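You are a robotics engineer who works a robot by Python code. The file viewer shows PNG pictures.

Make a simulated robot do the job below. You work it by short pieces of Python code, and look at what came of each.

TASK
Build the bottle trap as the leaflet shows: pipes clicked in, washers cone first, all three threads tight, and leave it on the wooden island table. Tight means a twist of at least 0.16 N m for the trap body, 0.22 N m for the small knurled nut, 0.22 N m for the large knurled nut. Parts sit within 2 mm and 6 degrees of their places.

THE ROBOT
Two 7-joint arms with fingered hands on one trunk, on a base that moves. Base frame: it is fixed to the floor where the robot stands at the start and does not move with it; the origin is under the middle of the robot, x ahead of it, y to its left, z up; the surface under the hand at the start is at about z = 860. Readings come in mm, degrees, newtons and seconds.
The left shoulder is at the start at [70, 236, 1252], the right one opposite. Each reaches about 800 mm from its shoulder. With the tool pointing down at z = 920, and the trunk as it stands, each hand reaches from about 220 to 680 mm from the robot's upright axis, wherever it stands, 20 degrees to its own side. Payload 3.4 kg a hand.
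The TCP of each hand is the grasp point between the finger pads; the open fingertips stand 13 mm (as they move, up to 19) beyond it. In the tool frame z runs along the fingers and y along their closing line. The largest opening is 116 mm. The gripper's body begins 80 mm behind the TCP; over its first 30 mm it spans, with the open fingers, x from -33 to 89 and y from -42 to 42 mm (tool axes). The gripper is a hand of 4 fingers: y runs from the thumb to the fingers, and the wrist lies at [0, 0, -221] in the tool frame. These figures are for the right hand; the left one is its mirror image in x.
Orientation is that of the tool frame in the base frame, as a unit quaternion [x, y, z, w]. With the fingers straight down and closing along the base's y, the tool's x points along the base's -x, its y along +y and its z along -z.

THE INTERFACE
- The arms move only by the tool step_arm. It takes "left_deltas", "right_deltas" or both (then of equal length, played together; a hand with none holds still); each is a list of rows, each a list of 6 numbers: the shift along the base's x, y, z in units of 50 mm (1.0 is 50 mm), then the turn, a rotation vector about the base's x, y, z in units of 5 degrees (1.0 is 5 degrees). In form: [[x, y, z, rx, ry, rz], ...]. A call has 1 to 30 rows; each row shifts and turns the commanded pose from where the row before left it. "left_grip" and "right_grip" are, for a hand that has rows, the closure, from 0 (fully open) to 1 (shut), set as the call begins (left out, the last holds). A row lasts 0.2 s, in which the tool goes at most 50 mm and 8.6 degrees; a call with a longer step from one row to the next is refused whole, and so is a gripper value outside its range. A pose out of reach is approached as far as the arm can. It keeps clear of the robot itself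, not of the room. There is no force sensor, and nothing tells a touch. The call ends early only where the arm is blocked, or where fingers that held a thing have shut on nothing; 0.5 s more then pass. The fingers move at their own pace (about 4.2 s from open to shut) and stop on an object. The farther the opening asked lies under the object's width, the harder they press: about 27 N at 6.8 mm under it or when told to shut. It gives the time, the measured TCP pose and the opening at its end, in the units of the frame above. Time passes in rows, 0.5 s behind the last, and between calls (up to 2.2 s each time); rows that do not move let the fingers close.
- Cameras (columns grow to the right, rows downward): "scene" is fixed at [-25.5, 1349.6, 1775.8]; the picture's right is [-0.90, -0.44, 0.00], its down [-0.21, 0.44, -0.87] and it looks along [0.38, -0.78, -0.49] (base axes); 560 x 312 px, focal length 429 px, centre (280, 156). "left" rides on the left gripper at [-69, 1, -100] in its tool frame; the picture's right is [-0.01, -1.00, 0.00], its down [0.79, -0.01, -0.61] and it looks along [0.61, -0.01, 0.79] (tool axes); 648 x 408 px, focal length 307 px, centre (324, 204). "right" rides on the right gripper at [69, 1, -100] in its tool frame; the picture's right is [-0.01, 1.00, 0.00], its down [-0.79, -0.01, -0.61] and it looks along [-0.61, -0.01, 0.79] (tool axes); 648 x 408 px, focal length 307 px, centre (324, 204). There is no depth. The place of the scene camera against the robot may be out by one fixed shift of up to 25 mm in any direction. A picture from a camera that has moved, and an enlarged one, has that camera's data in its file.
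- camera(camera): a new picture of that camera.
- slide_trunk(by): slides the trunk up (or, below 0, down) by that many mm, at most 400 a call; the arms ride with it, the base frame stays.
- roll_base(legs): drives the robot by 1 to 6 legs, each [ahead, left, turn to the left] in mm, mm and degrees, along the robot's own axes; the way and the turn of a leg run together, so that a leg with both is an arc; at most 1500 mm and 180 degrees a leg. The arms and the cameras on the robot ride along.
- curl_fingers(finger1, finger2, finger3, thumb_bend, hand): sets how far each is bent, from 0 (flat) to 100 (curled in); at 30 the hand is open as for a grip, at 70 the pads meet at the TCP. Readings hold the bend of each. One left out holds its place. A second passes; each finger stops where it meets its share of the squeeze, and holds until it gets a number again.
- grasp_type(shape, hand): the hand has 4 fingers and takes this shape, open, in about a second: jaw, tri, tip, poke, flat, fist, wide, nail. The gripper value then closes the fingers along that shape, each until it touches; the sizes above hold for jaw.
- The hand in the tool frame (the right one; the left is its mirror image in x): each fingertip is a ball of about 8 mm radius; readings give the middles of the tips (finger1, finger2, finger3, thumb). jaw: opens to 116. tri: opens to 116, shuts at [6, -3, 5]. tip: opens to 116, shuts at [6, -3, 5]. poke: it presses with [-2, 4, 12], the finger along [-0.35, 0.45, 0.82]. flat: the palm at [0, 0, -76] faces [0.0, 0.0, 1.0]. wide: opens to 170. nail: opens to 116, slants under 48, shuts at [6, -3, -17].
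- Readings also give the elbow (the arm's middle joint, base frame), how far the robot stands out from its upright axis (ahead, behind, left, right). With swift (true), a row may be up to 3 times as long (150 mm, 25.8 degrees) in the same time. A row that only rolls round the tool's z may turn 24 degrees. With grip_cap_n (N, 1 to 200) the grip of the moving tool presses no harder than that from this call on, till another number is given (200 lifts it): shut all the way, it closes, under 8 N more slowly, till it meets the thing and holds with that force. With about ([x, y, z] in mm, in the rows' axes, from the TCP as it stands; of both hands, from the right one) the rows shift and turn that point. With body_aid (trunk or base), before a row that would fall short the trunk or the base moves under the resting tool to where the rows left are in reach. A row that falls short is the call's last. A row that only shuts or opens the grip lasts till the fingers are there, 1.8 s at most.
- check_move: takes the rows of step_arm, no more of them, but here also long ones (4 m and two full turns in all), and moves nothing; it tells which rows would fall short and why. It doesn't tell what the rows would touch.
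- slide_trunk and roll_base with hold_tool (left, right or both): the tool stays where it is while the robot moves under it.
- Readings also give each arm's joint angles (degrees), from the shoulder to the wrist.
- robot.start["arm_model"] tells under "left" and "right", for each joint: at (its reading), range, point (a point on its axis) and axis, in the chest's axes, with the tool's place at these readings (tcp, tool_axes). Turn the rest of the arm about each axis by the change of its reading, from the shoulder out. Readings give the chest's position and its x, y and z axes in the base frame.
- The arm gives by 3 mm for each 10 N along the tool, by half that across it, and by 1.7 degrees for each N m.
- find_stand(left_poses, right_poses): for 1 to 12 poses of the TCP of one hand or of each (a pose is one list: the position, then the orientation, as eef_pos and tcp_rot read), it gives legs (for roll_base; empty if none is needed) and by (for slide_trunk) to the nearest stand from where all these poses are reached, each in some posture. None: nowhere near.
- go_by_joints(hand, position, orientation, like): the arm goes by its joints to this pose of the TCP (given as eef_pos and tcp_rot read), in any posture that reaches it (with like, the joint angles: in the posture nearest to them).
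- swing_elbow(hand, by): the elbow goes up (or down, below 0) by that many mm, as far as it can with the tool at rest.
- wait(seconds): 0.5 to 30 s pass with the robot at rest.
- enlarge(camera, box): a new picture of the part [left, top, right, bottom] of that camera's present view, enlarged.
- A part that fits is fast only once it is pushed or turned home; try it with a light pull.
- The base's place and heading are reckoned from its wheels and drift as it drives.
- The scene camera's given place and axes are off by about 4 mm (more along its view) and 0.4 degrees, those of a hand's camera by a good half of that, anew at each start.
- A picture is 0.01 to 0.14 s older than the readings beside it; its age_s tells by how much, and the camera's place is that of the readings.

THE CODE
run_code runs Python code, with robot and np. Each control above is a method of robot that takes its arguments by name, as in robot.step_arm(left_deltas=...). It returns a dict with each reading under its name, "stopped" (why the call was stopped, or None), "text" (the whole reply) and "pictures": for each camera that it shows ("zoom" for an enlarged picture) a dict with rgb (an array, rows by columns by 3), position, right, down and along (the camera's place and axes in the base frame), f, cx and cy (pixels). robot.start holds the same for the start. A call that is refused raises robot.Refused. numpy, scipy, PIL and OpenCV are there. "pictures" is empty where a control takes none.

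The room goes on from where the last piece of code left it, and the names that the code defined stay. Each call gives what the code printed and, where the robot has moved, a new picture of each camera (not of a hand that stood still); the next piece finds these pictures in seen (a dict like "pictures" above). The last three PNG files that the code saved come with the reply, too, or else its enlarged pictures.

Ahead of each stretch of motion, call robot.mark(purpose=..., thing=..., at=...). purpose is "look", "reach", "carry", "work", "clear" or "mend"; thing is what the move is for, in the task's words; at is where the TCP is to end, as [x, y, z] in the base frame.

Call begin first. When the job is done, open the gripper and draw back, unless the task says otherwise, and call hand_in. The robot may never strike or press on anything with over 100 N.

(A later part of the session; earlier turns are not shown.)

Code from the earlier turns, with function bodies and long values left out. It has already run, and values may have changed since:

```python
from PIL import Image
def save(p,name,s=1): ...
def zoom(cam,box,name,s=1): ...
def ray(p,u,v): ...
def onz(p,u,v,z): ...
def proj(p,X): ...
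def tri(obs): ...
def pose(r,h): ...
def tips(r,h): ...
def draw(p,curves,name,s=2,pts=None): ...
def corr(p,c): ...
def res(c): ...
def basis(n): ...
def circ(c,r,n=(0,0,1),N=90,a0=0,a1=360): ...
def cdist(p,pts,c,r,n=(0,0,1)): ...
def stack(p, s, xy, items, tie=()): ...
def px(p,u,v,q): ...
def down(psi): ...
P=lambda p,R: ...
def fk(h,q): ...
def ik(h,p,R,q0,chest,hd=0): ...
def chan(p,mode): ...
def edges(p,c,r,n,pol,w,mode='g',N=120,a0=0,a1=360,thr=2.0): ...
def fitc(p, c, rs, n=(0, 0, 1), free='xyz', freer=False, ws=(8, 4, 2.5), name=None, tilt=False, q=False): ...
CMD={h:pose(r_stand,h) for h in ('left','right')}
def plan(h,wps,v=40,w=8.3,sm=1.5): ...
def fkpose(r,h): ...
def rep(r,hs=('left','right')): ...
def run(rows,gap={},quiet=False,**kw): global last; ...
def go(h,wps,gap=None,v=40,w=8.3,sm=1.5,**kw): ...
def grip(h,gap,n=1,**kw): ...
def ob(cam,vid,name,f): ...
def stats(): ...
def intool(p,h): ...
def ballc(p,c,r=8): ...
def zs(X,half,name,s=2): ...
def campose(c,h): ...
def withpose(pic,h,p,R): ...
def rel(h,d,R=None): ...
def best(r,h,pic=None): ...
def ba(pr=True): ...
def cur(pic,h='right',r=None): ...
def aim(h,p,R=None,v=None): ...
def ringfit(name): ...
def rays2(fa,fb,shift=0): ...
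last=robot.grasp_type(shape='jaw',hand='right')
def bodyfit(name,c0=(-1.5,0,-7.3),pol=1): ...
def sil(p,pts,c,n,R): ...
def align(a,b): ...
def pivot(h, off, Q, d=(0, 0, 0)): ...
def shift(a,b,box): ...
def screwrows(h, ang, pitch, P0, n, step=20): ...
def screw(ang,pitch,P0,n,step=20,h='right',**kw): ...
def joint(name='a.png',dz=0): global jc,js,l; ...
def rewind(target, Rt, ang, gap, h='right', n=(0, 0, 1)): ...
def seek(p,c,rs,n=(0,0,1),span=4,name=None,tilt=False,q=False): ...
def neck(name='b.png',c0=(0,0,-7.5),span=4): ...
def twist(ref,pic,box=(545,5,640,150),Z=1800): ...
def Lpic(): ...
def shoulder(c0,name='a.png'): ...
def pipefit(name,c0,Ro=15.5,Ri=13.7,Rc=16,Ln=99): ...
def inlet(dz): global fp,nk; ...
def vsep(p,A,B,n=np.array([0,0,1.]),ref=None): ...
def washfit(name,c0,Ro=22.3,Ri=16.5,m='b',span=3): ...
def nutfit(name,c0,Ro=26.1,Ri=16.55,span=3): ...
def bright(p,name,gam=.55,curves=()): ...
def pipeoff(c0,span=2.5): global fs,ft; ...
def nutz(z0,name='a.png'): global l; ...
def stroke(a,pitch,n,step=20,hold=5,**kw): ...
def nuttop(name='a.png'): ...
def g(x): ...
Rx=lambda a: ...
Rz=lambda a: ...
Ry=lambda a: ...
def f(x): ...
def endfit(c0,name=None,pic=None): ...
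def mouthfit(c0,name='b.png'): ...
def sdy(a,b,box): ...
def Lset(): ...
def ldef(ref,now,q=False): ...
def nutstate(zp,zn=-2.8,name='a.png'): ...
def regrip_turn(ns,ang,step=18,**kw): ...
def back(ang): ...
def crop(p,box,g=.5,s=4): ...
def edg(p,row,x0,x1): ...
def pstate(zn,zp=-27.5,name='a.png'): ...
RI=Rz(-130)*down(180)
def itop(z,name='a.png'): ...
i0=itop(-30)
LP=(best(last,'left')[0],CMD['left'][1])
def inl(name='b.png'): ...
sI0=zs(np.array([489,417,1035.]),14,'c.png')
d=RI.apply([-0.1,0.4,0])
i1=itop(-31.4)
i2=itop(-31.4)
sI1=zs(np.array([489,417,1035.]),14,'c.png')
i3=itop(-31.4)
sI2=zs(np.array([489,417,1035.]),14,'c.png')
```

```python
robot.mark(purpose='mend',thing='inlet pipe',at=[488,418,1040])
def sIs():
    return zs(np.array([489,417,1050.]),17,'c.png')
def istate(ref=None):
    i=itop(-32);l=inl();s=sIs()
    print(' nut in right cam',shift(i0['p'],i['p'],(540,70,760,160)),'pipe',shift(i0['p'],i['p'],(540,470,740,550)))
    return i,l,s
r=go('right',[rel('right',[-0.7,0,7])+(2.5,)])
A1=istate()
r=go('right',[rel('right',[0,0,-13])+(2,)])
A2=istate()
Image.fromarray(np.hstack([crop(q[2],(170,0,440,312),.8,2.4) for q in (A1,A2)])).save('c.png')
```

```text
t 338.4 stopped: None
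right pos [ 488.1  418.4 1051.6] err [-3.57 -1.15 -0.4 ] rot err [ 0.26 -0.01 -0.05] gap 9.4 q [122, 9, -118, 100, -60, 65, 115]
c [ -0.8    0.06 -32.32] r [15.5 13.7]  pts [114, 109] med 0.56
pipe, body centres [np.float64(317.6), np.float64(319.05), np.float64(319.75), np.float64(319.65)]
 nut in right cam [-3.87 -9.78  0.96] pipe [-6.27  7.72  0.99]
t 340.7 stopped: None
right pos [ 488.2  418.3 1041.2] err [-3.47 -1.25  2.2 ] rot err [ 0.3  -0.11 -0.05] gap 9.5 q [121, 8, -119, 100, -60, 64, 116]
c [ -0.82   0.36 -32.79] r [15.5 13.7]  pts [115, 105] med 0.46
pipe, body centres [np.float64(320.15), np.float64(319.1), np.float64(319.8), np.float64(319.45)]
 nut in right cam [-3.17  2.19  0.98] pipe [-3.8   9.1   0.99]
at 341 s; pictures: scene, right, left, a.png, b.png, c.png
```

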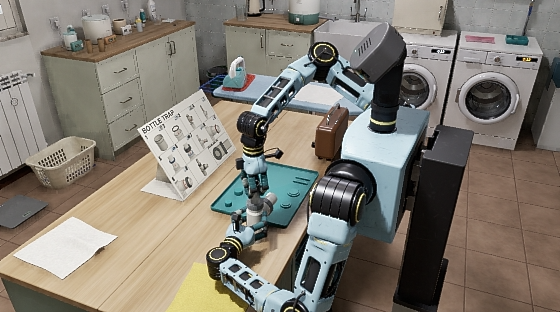

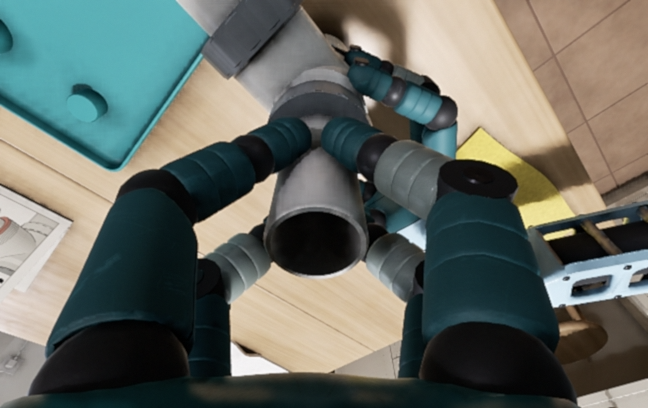

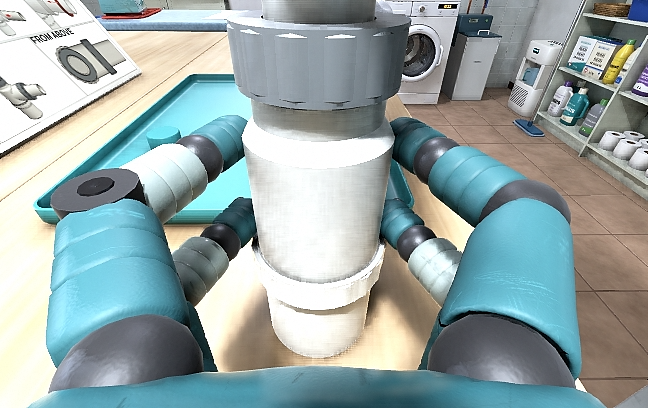

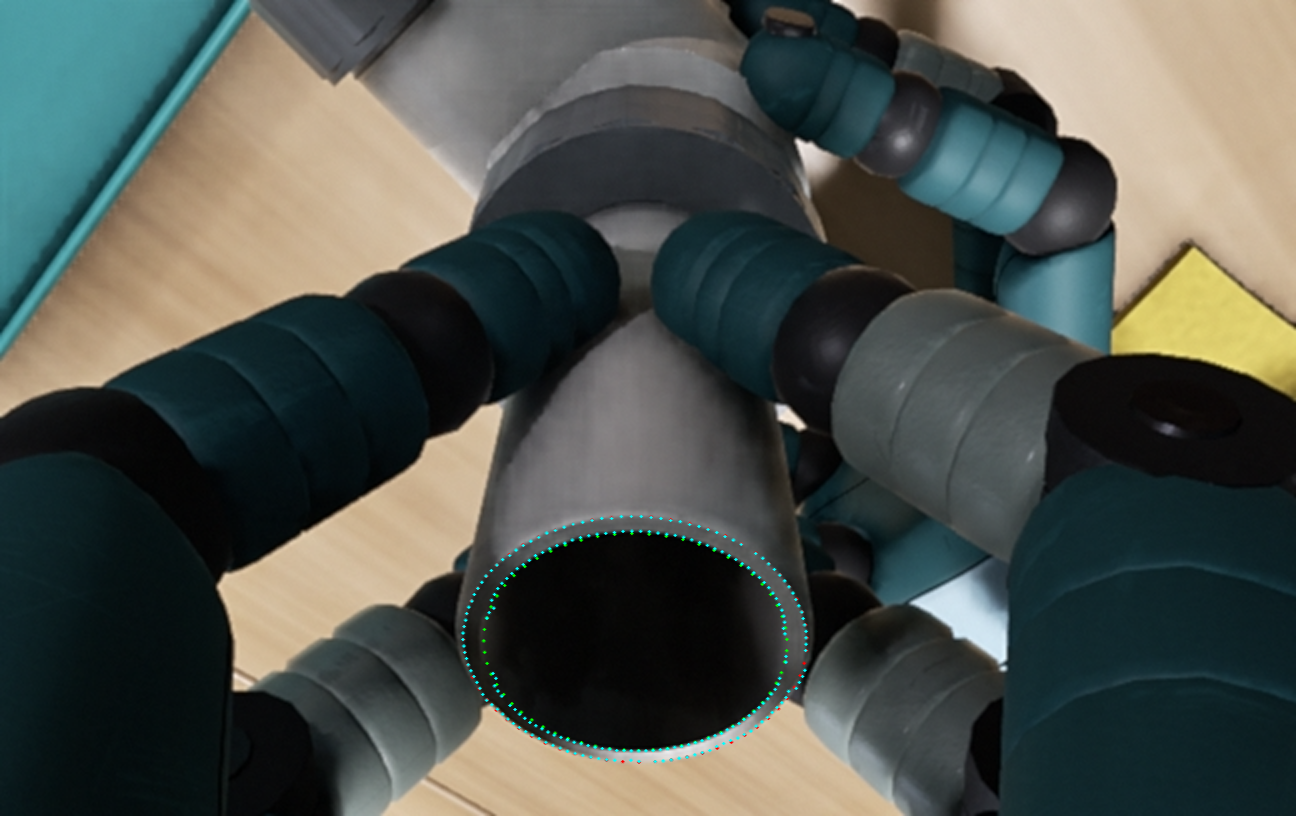

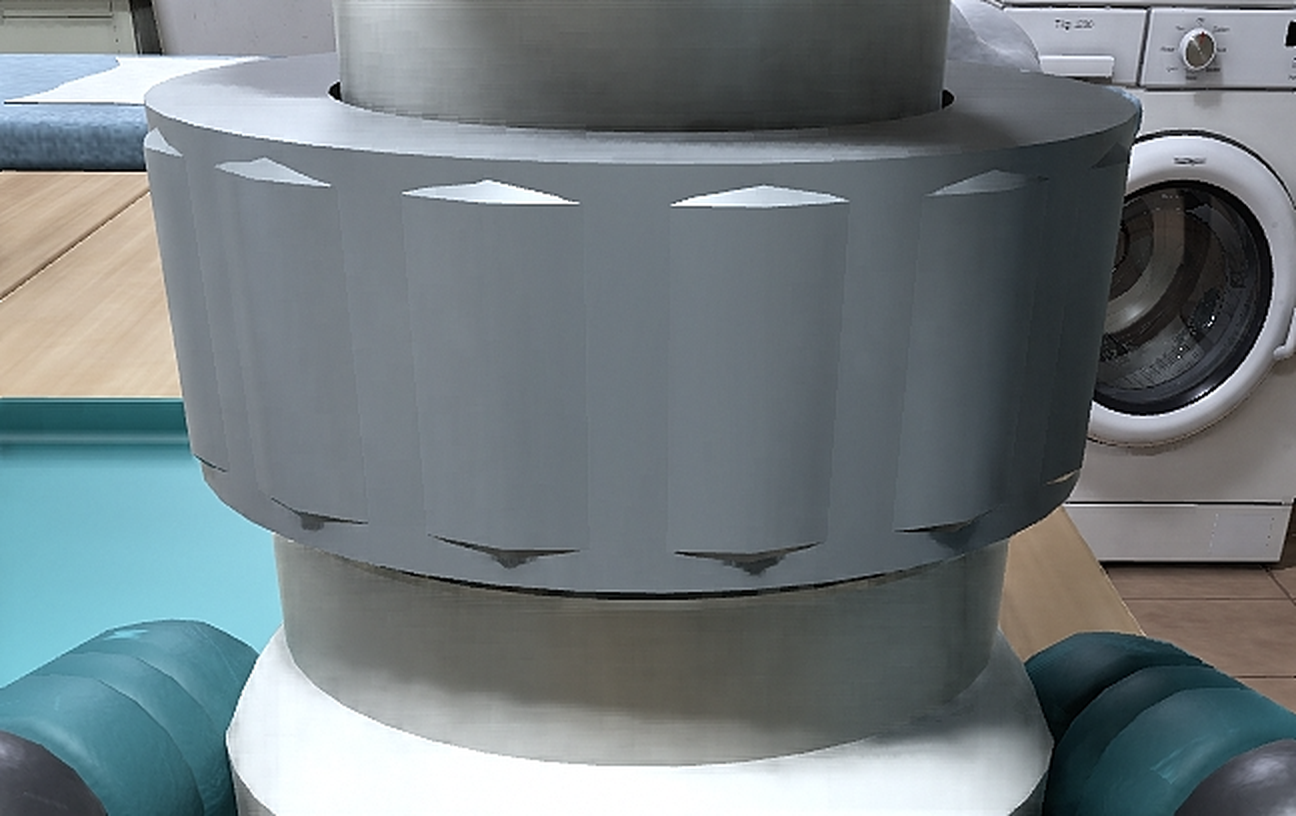

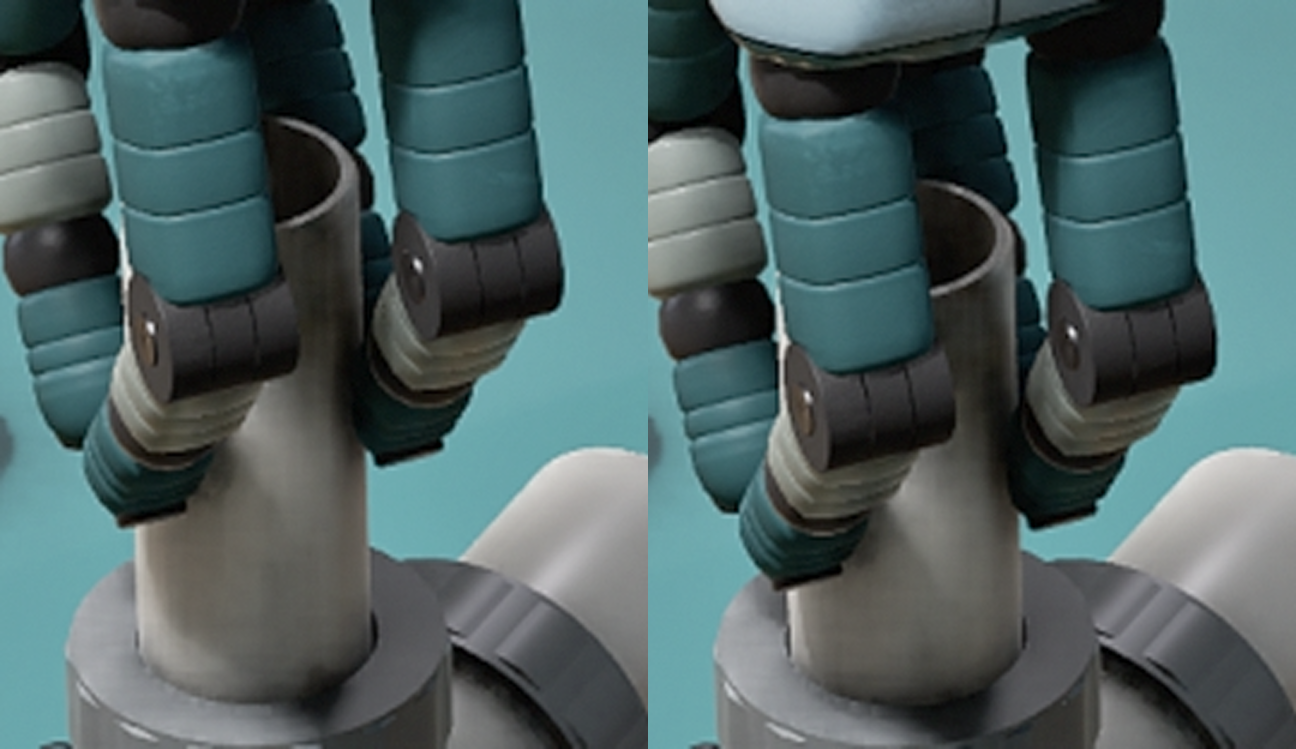

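```python
def cmp(A,B): print('  scene mm down: pipe %.2f hand %.2f nut %.2f'%tuple(shift(A[2],B[2],bx)[1]/2.57 for bx in ((575,200,640,255),(655,230,815,335),(395,540,720,615))))
r=go('right',[rel('right',[0,0,-3.5])+(1.5,)])
A3=istate();cmp(A2,A3)
r=go('right',[rel('right',[0,0,7])+(1.5,)])
A4=istate();cmp(A2,A4)
Image.fromarray(np.hstack([crop(q[2],(170,0,440,312),.8,1.8) for q in (A2,A3,A4)])).save('c.png')
```

```text
t 342.1 stopped: None
right pos [ 488.1  417.7 1039.6] err [-3.57 -1.85  4.1 ] rot err [ 0.35 -0.21 -0.05] gap 10.4 q [121, 8, -119, 100, -61, 64, 116]
c [ -1.05   0.25 -33.66] r [15.5 13.7]  pts [117, 104] med 0.47
pipe, body centres [np.float64(316.35), np.float64(316.95), np.float64(318.29999999999995), np.float64(318.0)]
 nut in right cam [-3.43  2.69  0.97] pipe [-4.8  13.73  0.99]
  scene mm down: pipe 0.01 hand 1.33 nut 0.33
t 344.2 stopped: None
right pos [ 488.4  417.8 1042.9] err [-3.27 -1.75  0.4 ] rot err [ 0.26 -0.01 -0.05] gap 10.3 q [121, 8, -119, 100, -60, 64, 116]
c [ -0.03   0.05 -33.32] r [15.5 13.7]  pts [92, 117] med 0.43
pipe, body centres [np.float64(317.0), np.float64(317.5), np.float64(318.45), np.float64(318.3)]
 nut in right cam [-3.5   2.46  0.98] pipe [-4.77  8.13  0.99]
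  scene mm down: pipe -0.51 hand -0.63 nut -0.45
at 344 s; pictures: scene, left, a.png, b.png, c.png
```

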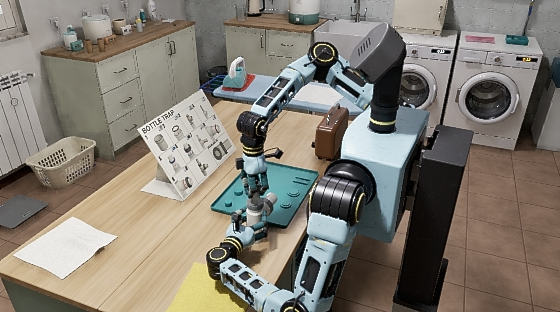

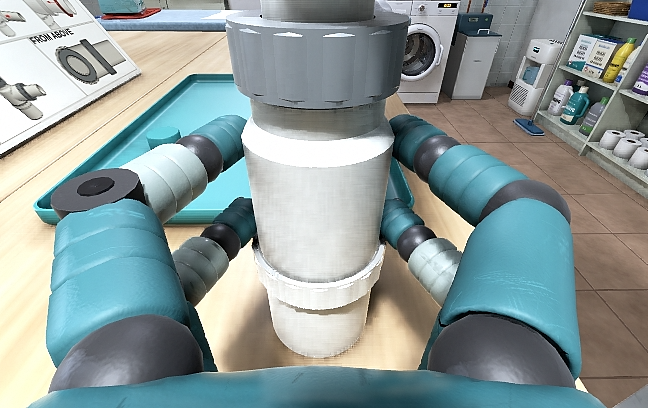

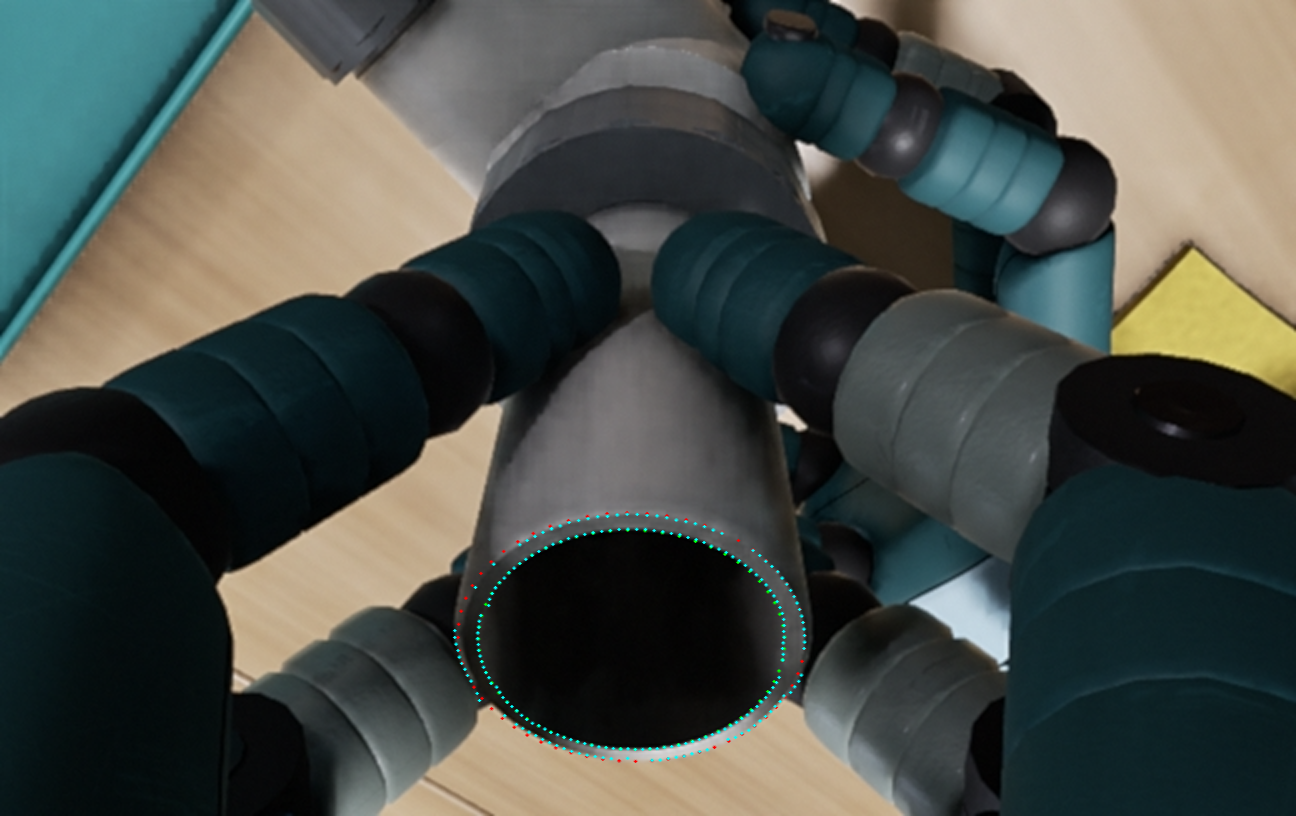

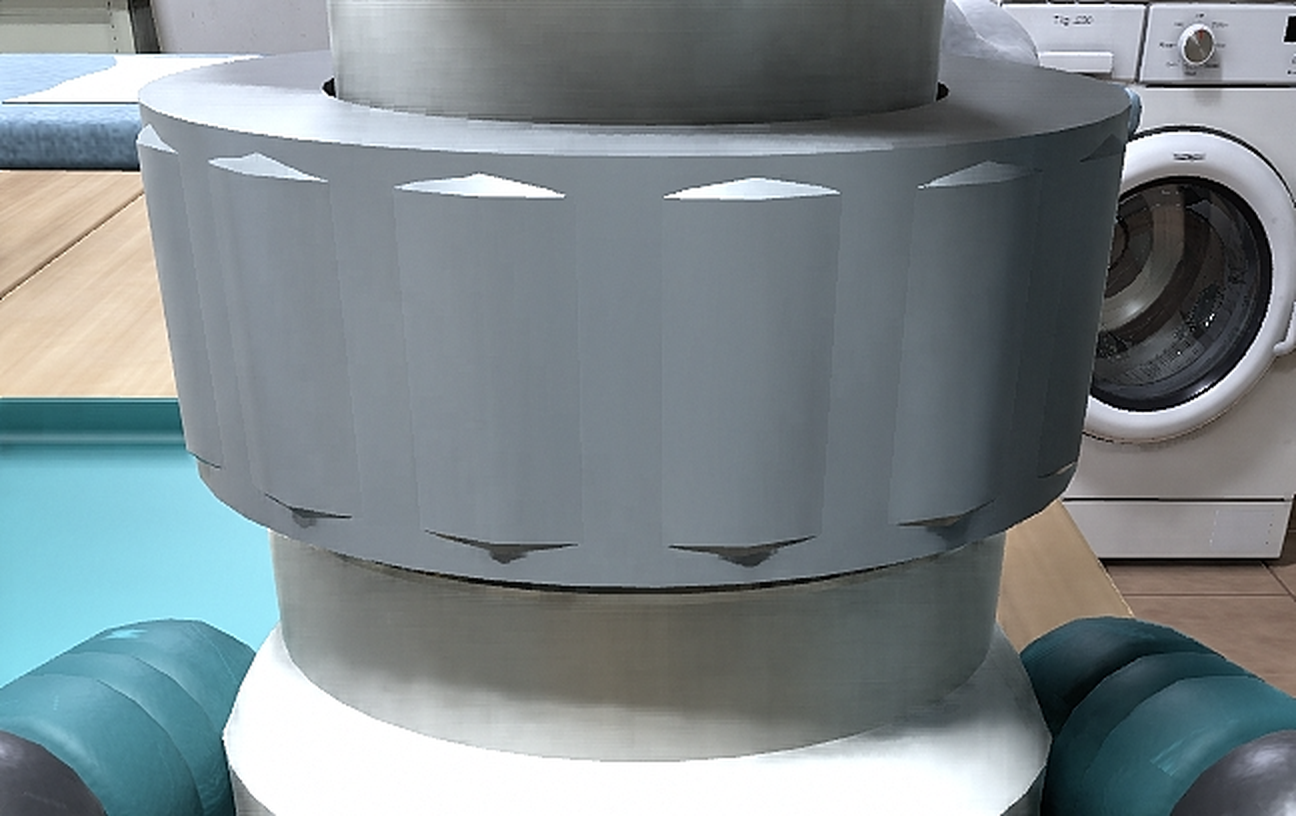

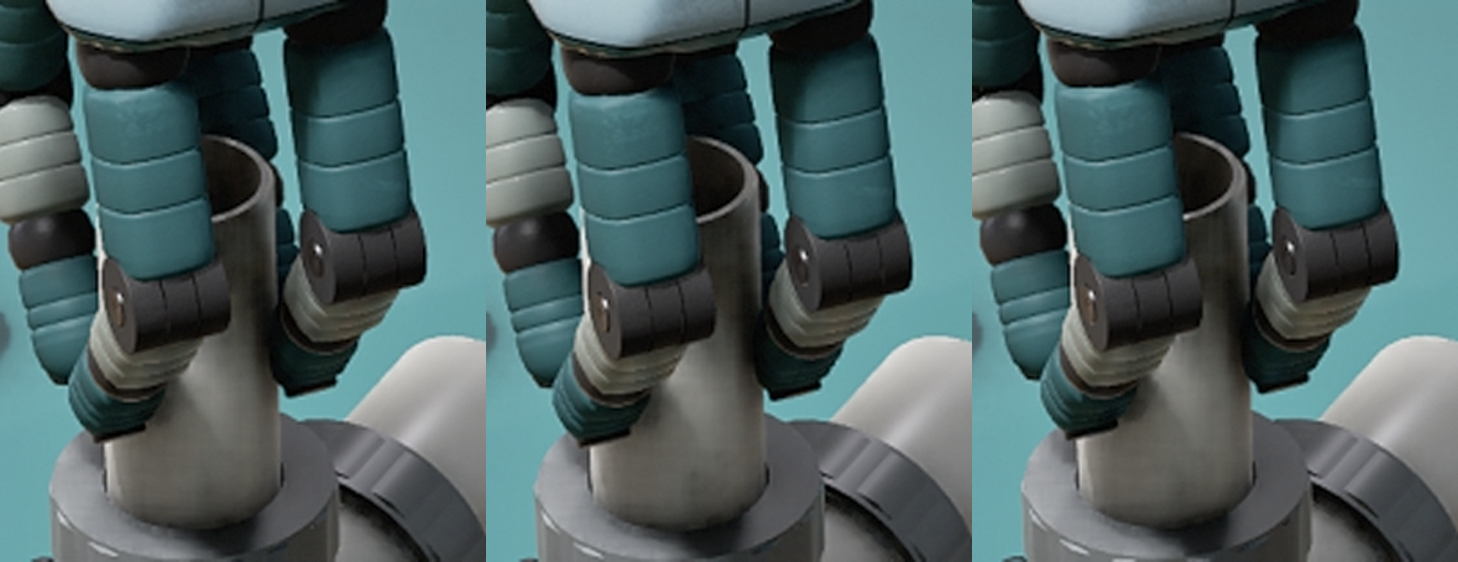

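```python
r=go('right',[rel('right',[0,0,1.5])+(1.5,)])
A5=istate();cmp(A2,A5);cmp(A4,A5)
Image.fromarray(np.hstack([crop(q[2],(170,0,440,312),.8,1.8) for q in (A2,A4,A5)])).save('c.png')
```

```text
t 345.2 stopped: None
right pos [ 488.3  417.8 1043.4] err [-3.37 -1.75 -0.6 ] rot err [ 0.26 -0.01 -0.05] gap 10.0 q [121, 8, -119, 100, -60, 64, 116]
c [ -0.59   0.24 -32.37] r [15.5 13.7]  pts [111, 107] med 0.58
pipe, body centres [np.float64(317.6), np.float64(318.7), np.float64(318.8), np.float64(318.6)]
 nut in right cam [-3.69  2.04  0.98] pipe [-5.16  6.74  0.99]
  scene mm down: pipe -0.67 hand -1.22 nut -0.55
  scene mm down: pipe -0.14 hand -0.61 nut -0.10
at 345 s; pictures: scene, left, a.png, b.png, c.png
```

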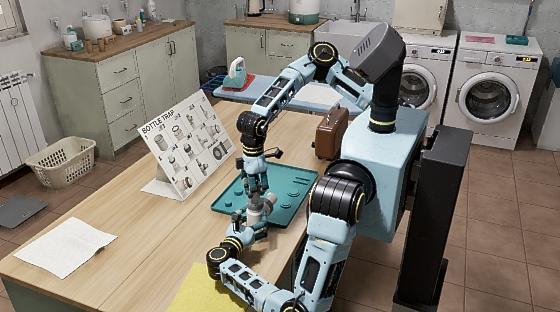

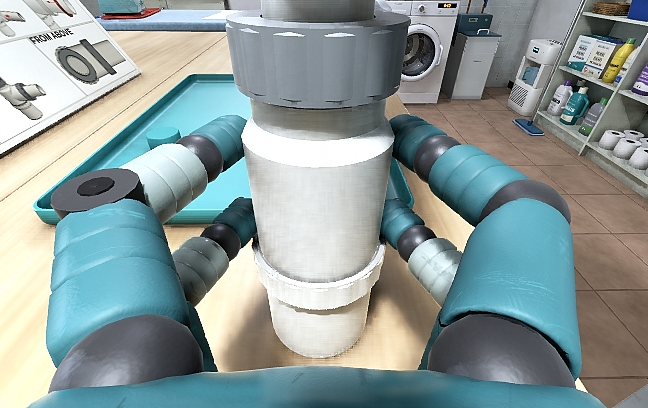

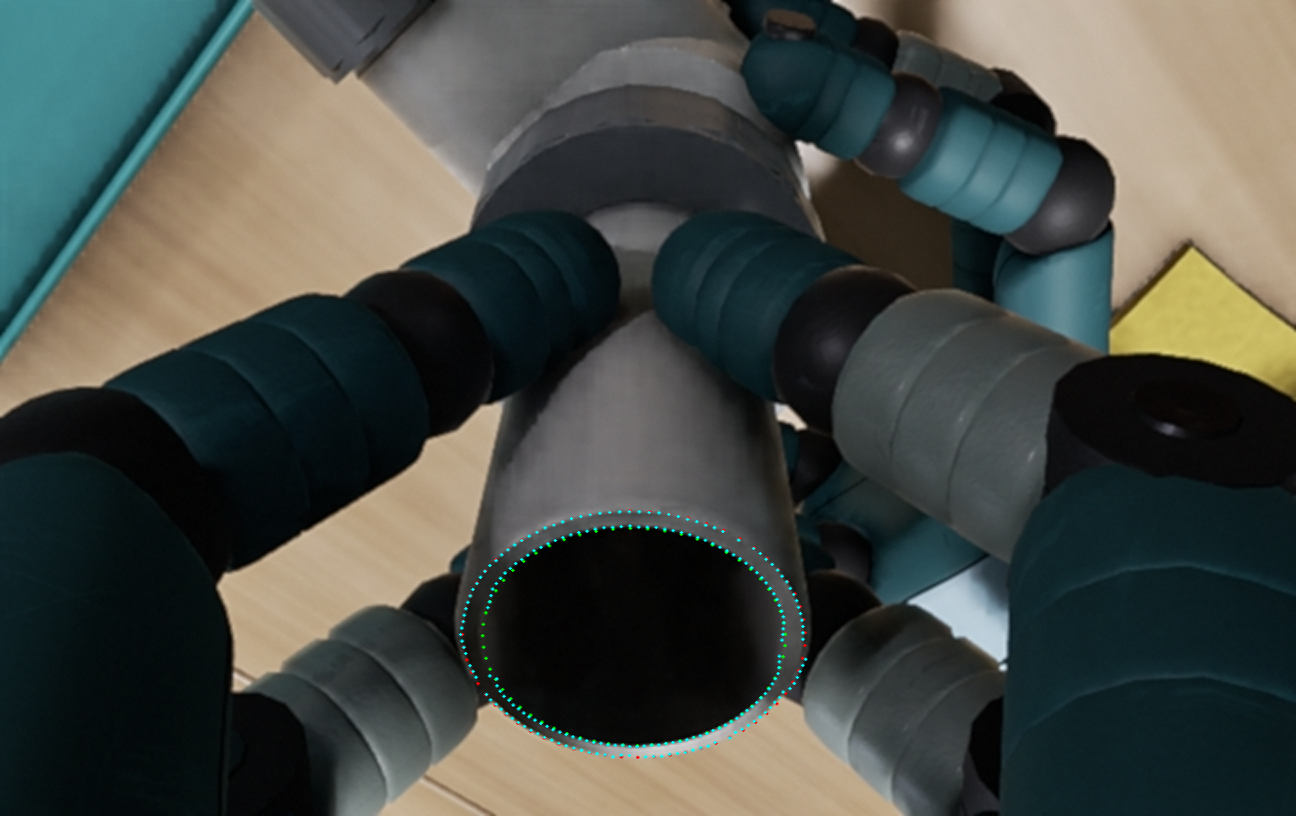

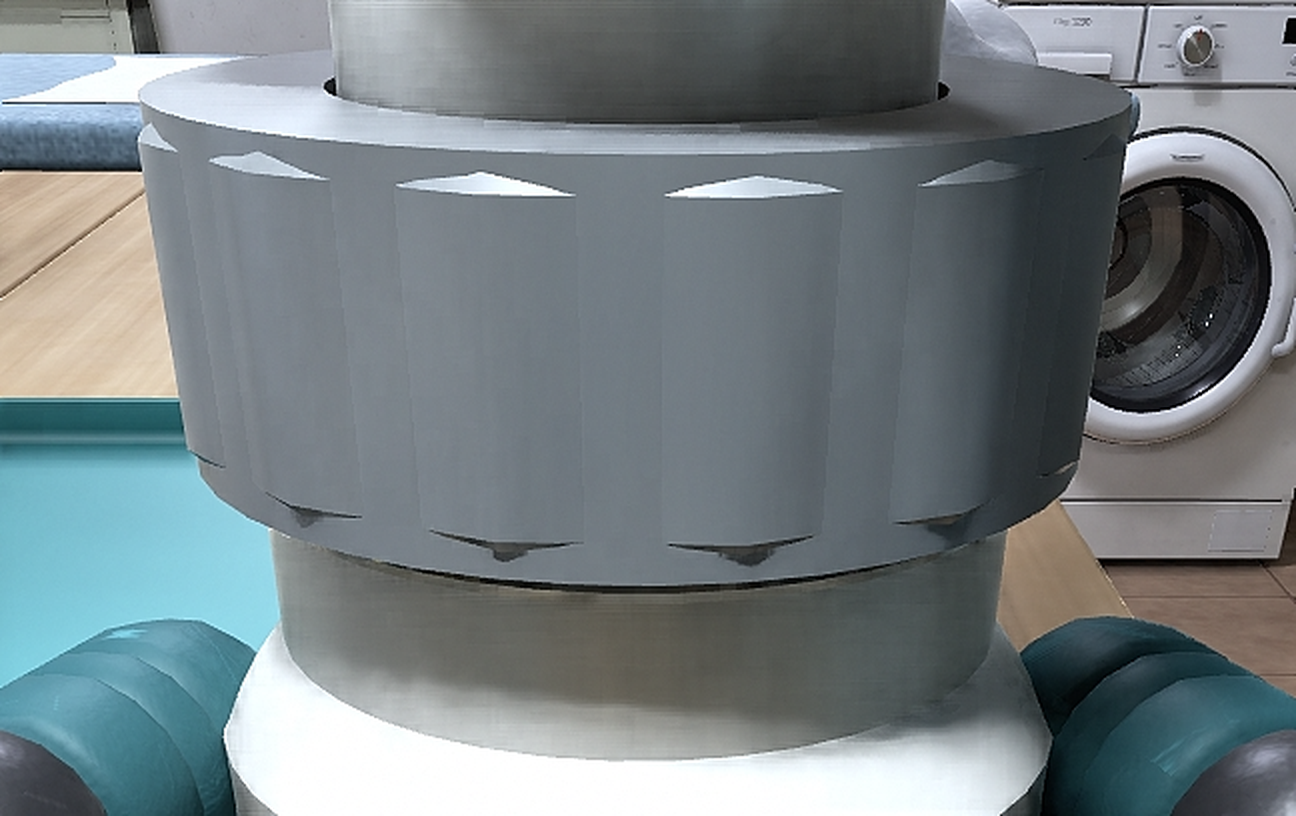

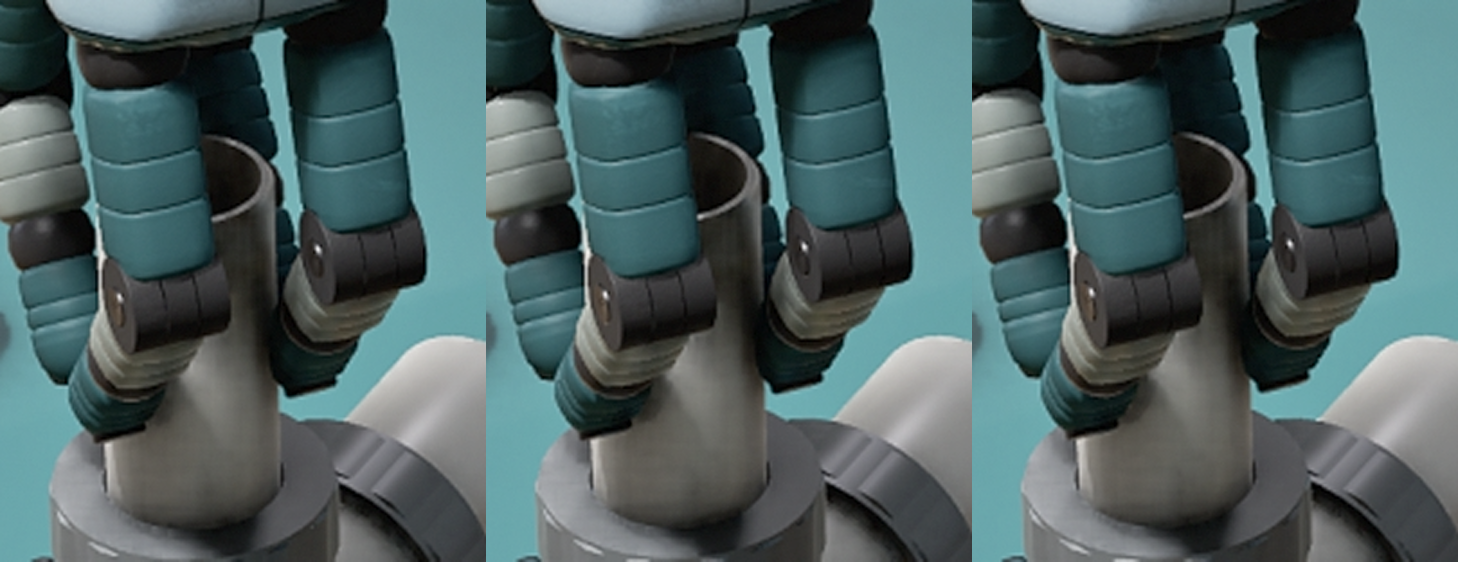

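```python
robot.mark(purpose='clear',thing='bottle trap',at=[488,418,1043])
r=run({'right':[[0,0,-1.2/50,0,0,0]],'left':[[0,0,0.9/50,0,0,0]]},quiet=True)
r=grip('right',22)
A6=istate();cmp(A4,A6)
sF0=zs(np.array([488,390,960.]),34,'c.png')
r=grip('left',62)
A7=istate();cmp(A6,A7)
sF1=zs(np.array([488,390,960.]),34,'c.png')
```

```text
t 347.4 stopped: None
right pos [ 487.7  417.9 1042.4] err [-3.97 -1.65 -0.4 ] rot err [ 0.26 -0.01 -0.05] gap 23.0 q [121, 8, -119, 100, -60, 64, 116]
c [ -0.87   0.22 -31.49] r [15.5 13.7]  pts [115, 106] med 0.49
pipe, body centres [np.float64(316.85), np.float64(316.8), np.float64(318.5), np.float64(318.34999999999997)]
 nut in right cam [-3.67  1.11  0.99] pipe [-4.83  4.8   0.99]
  scene mm down: pipe 0.06 hand 0.22 nut 0.33
t 348.4 stopped: None
left pos [487.3 421.2 950.6] err [-2.41 -3.79  1.4 ] rot err [ 0.17  0.06 -0.03] gap 61.7 q [-1, 21, -17, 95, 111, -68, -3]
c [ -0.68   0.36 -31.6 ] r [15.5 13.7]  pts [113, 106] med 0.45
pipe, body centres [np.float64(323.7), np.float64(326.65), np.float64(323.3), np.float64(323.05)]
 nut in right cam [-3.06  0.8   0.96] pipe [-3.48  4.07  0.99]
  scene mm down: pipe 0.40 hand -0.08 nut 0.03
at 349 s; pictures: scene, right, left, a.png, b.png, c.png
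```

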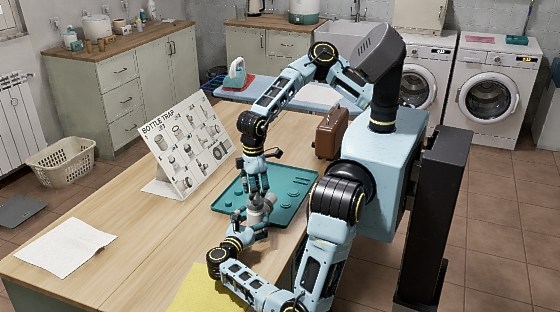

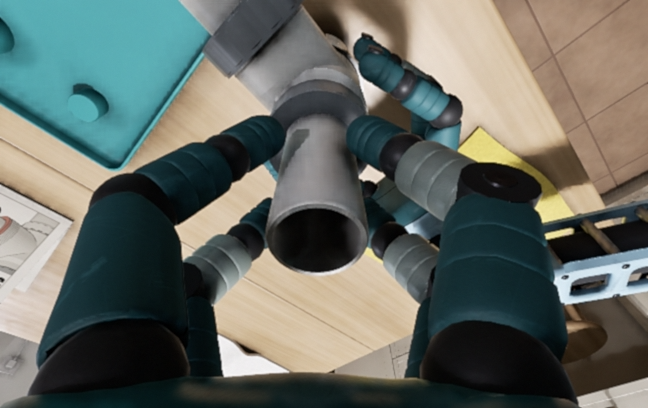

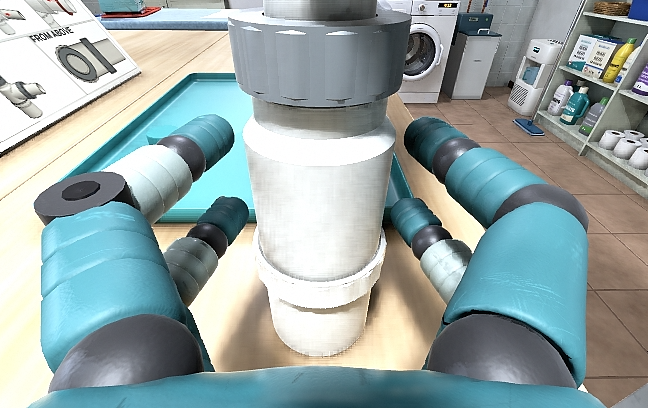

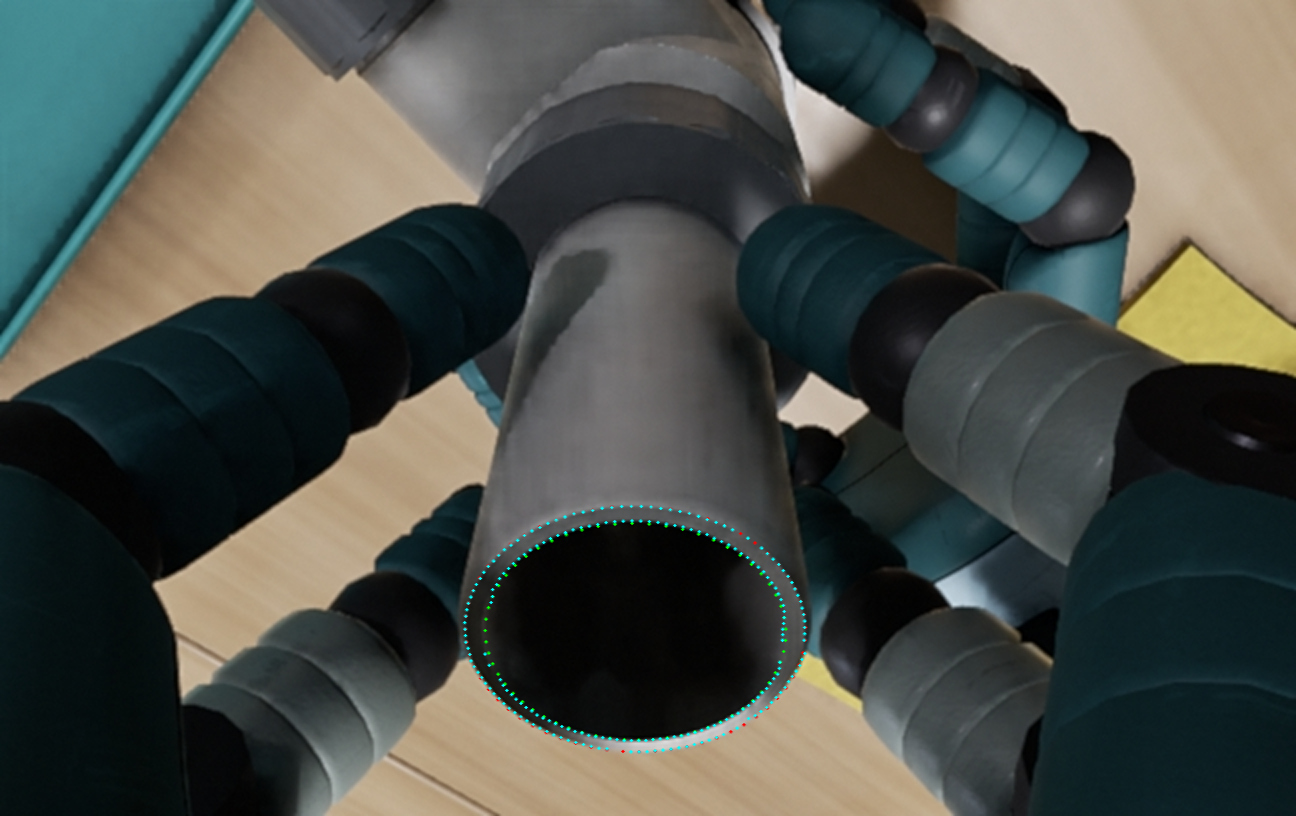

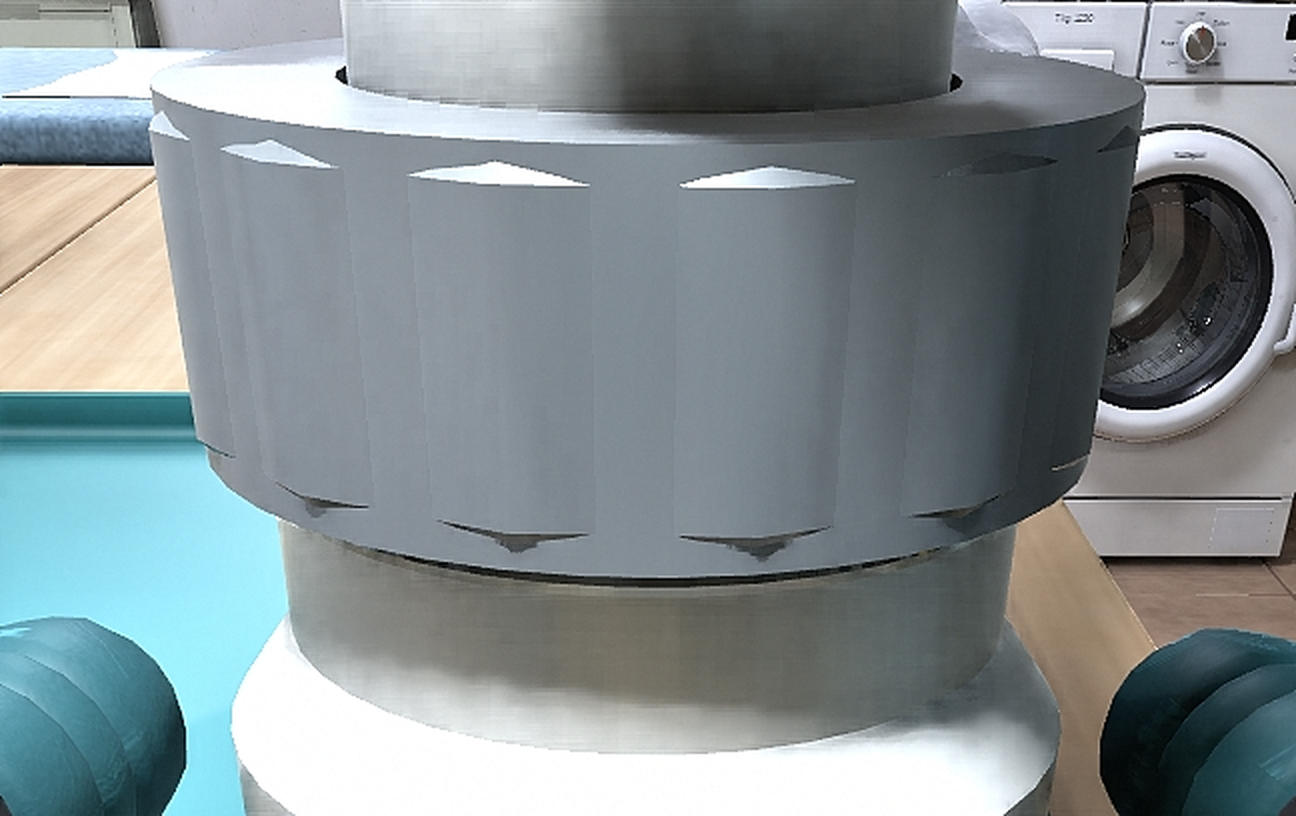

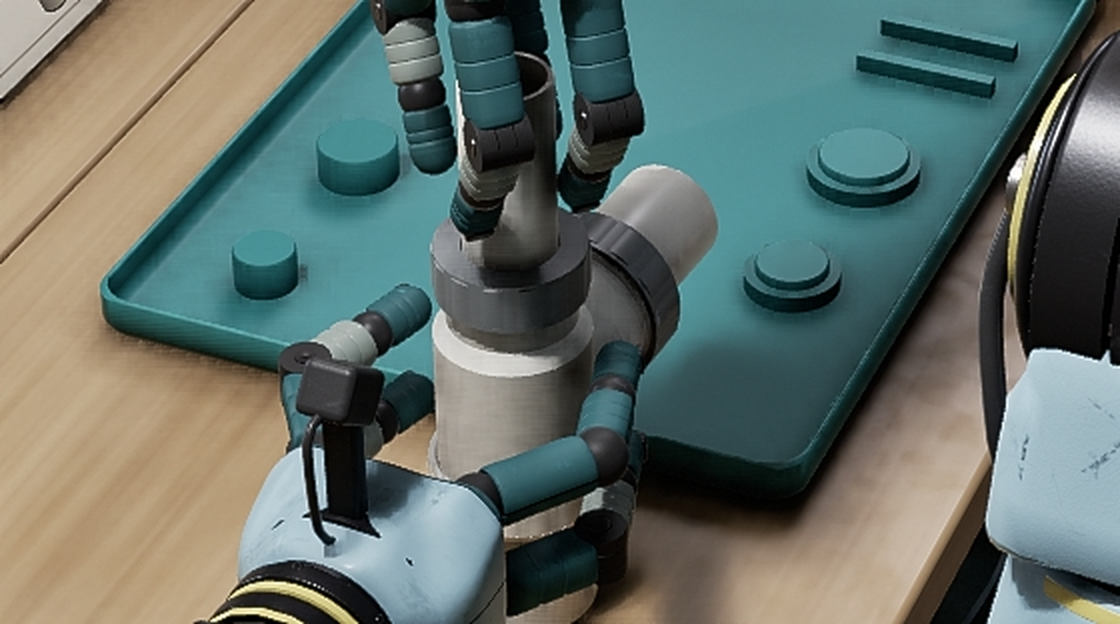

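```python
rr=plan('right',[rel('right',[0,0,50])+(12,),rel('right',[0,-25,115])+(20,)])
lr=plan('left',[rel('left',[-2,40,0])+(12,),rel('left',[-6,110,25])+(20,)])
n=max(len(rr),len(lr))
t=robot.check_move(left_deltas=lr+[[0.]*6]*(n-len(lr)),right_deltas=rr+[[0.]*6]*(n-len(rr)))['text'];print(t[:40])
if t.startswith('every row'):
    robot.mark(purpose='clear',thing='bottle trap',at=[488,393,1158])
    r=run({'right':rr,'left':lr},{'right':80,'left':100})
    zs(np.array([488,390,965.]),46,'c.png')
    bright(zoom('left',[170,0,470,189],'b.png',2),'b.png',1.2)
    bright(zoom('right',[190,0,450,164],'a.png',2),'a.png',.8)
```

```text
every row is in reach
left fingertips at
t 351.1 stopped: None
right pos [ 487.1  392.9 1156.3] err [-4.57 -1.65 -1.5 ] rot err [ 0.26 -0.01 -0.05] gap 80.0 q [131, 16, -111, 99, -52, 79, 111]
left pos [480.9 533.8 975.4] err [-2.81 -1.19  1.2 ] rot err [ 0.11  0.   -0.09] gap 100.1 q [-6, 31, -4, 97, 121, -78, -3]
at 351 s; pictures: scene, right, left, c.png, b.png, a.png
```

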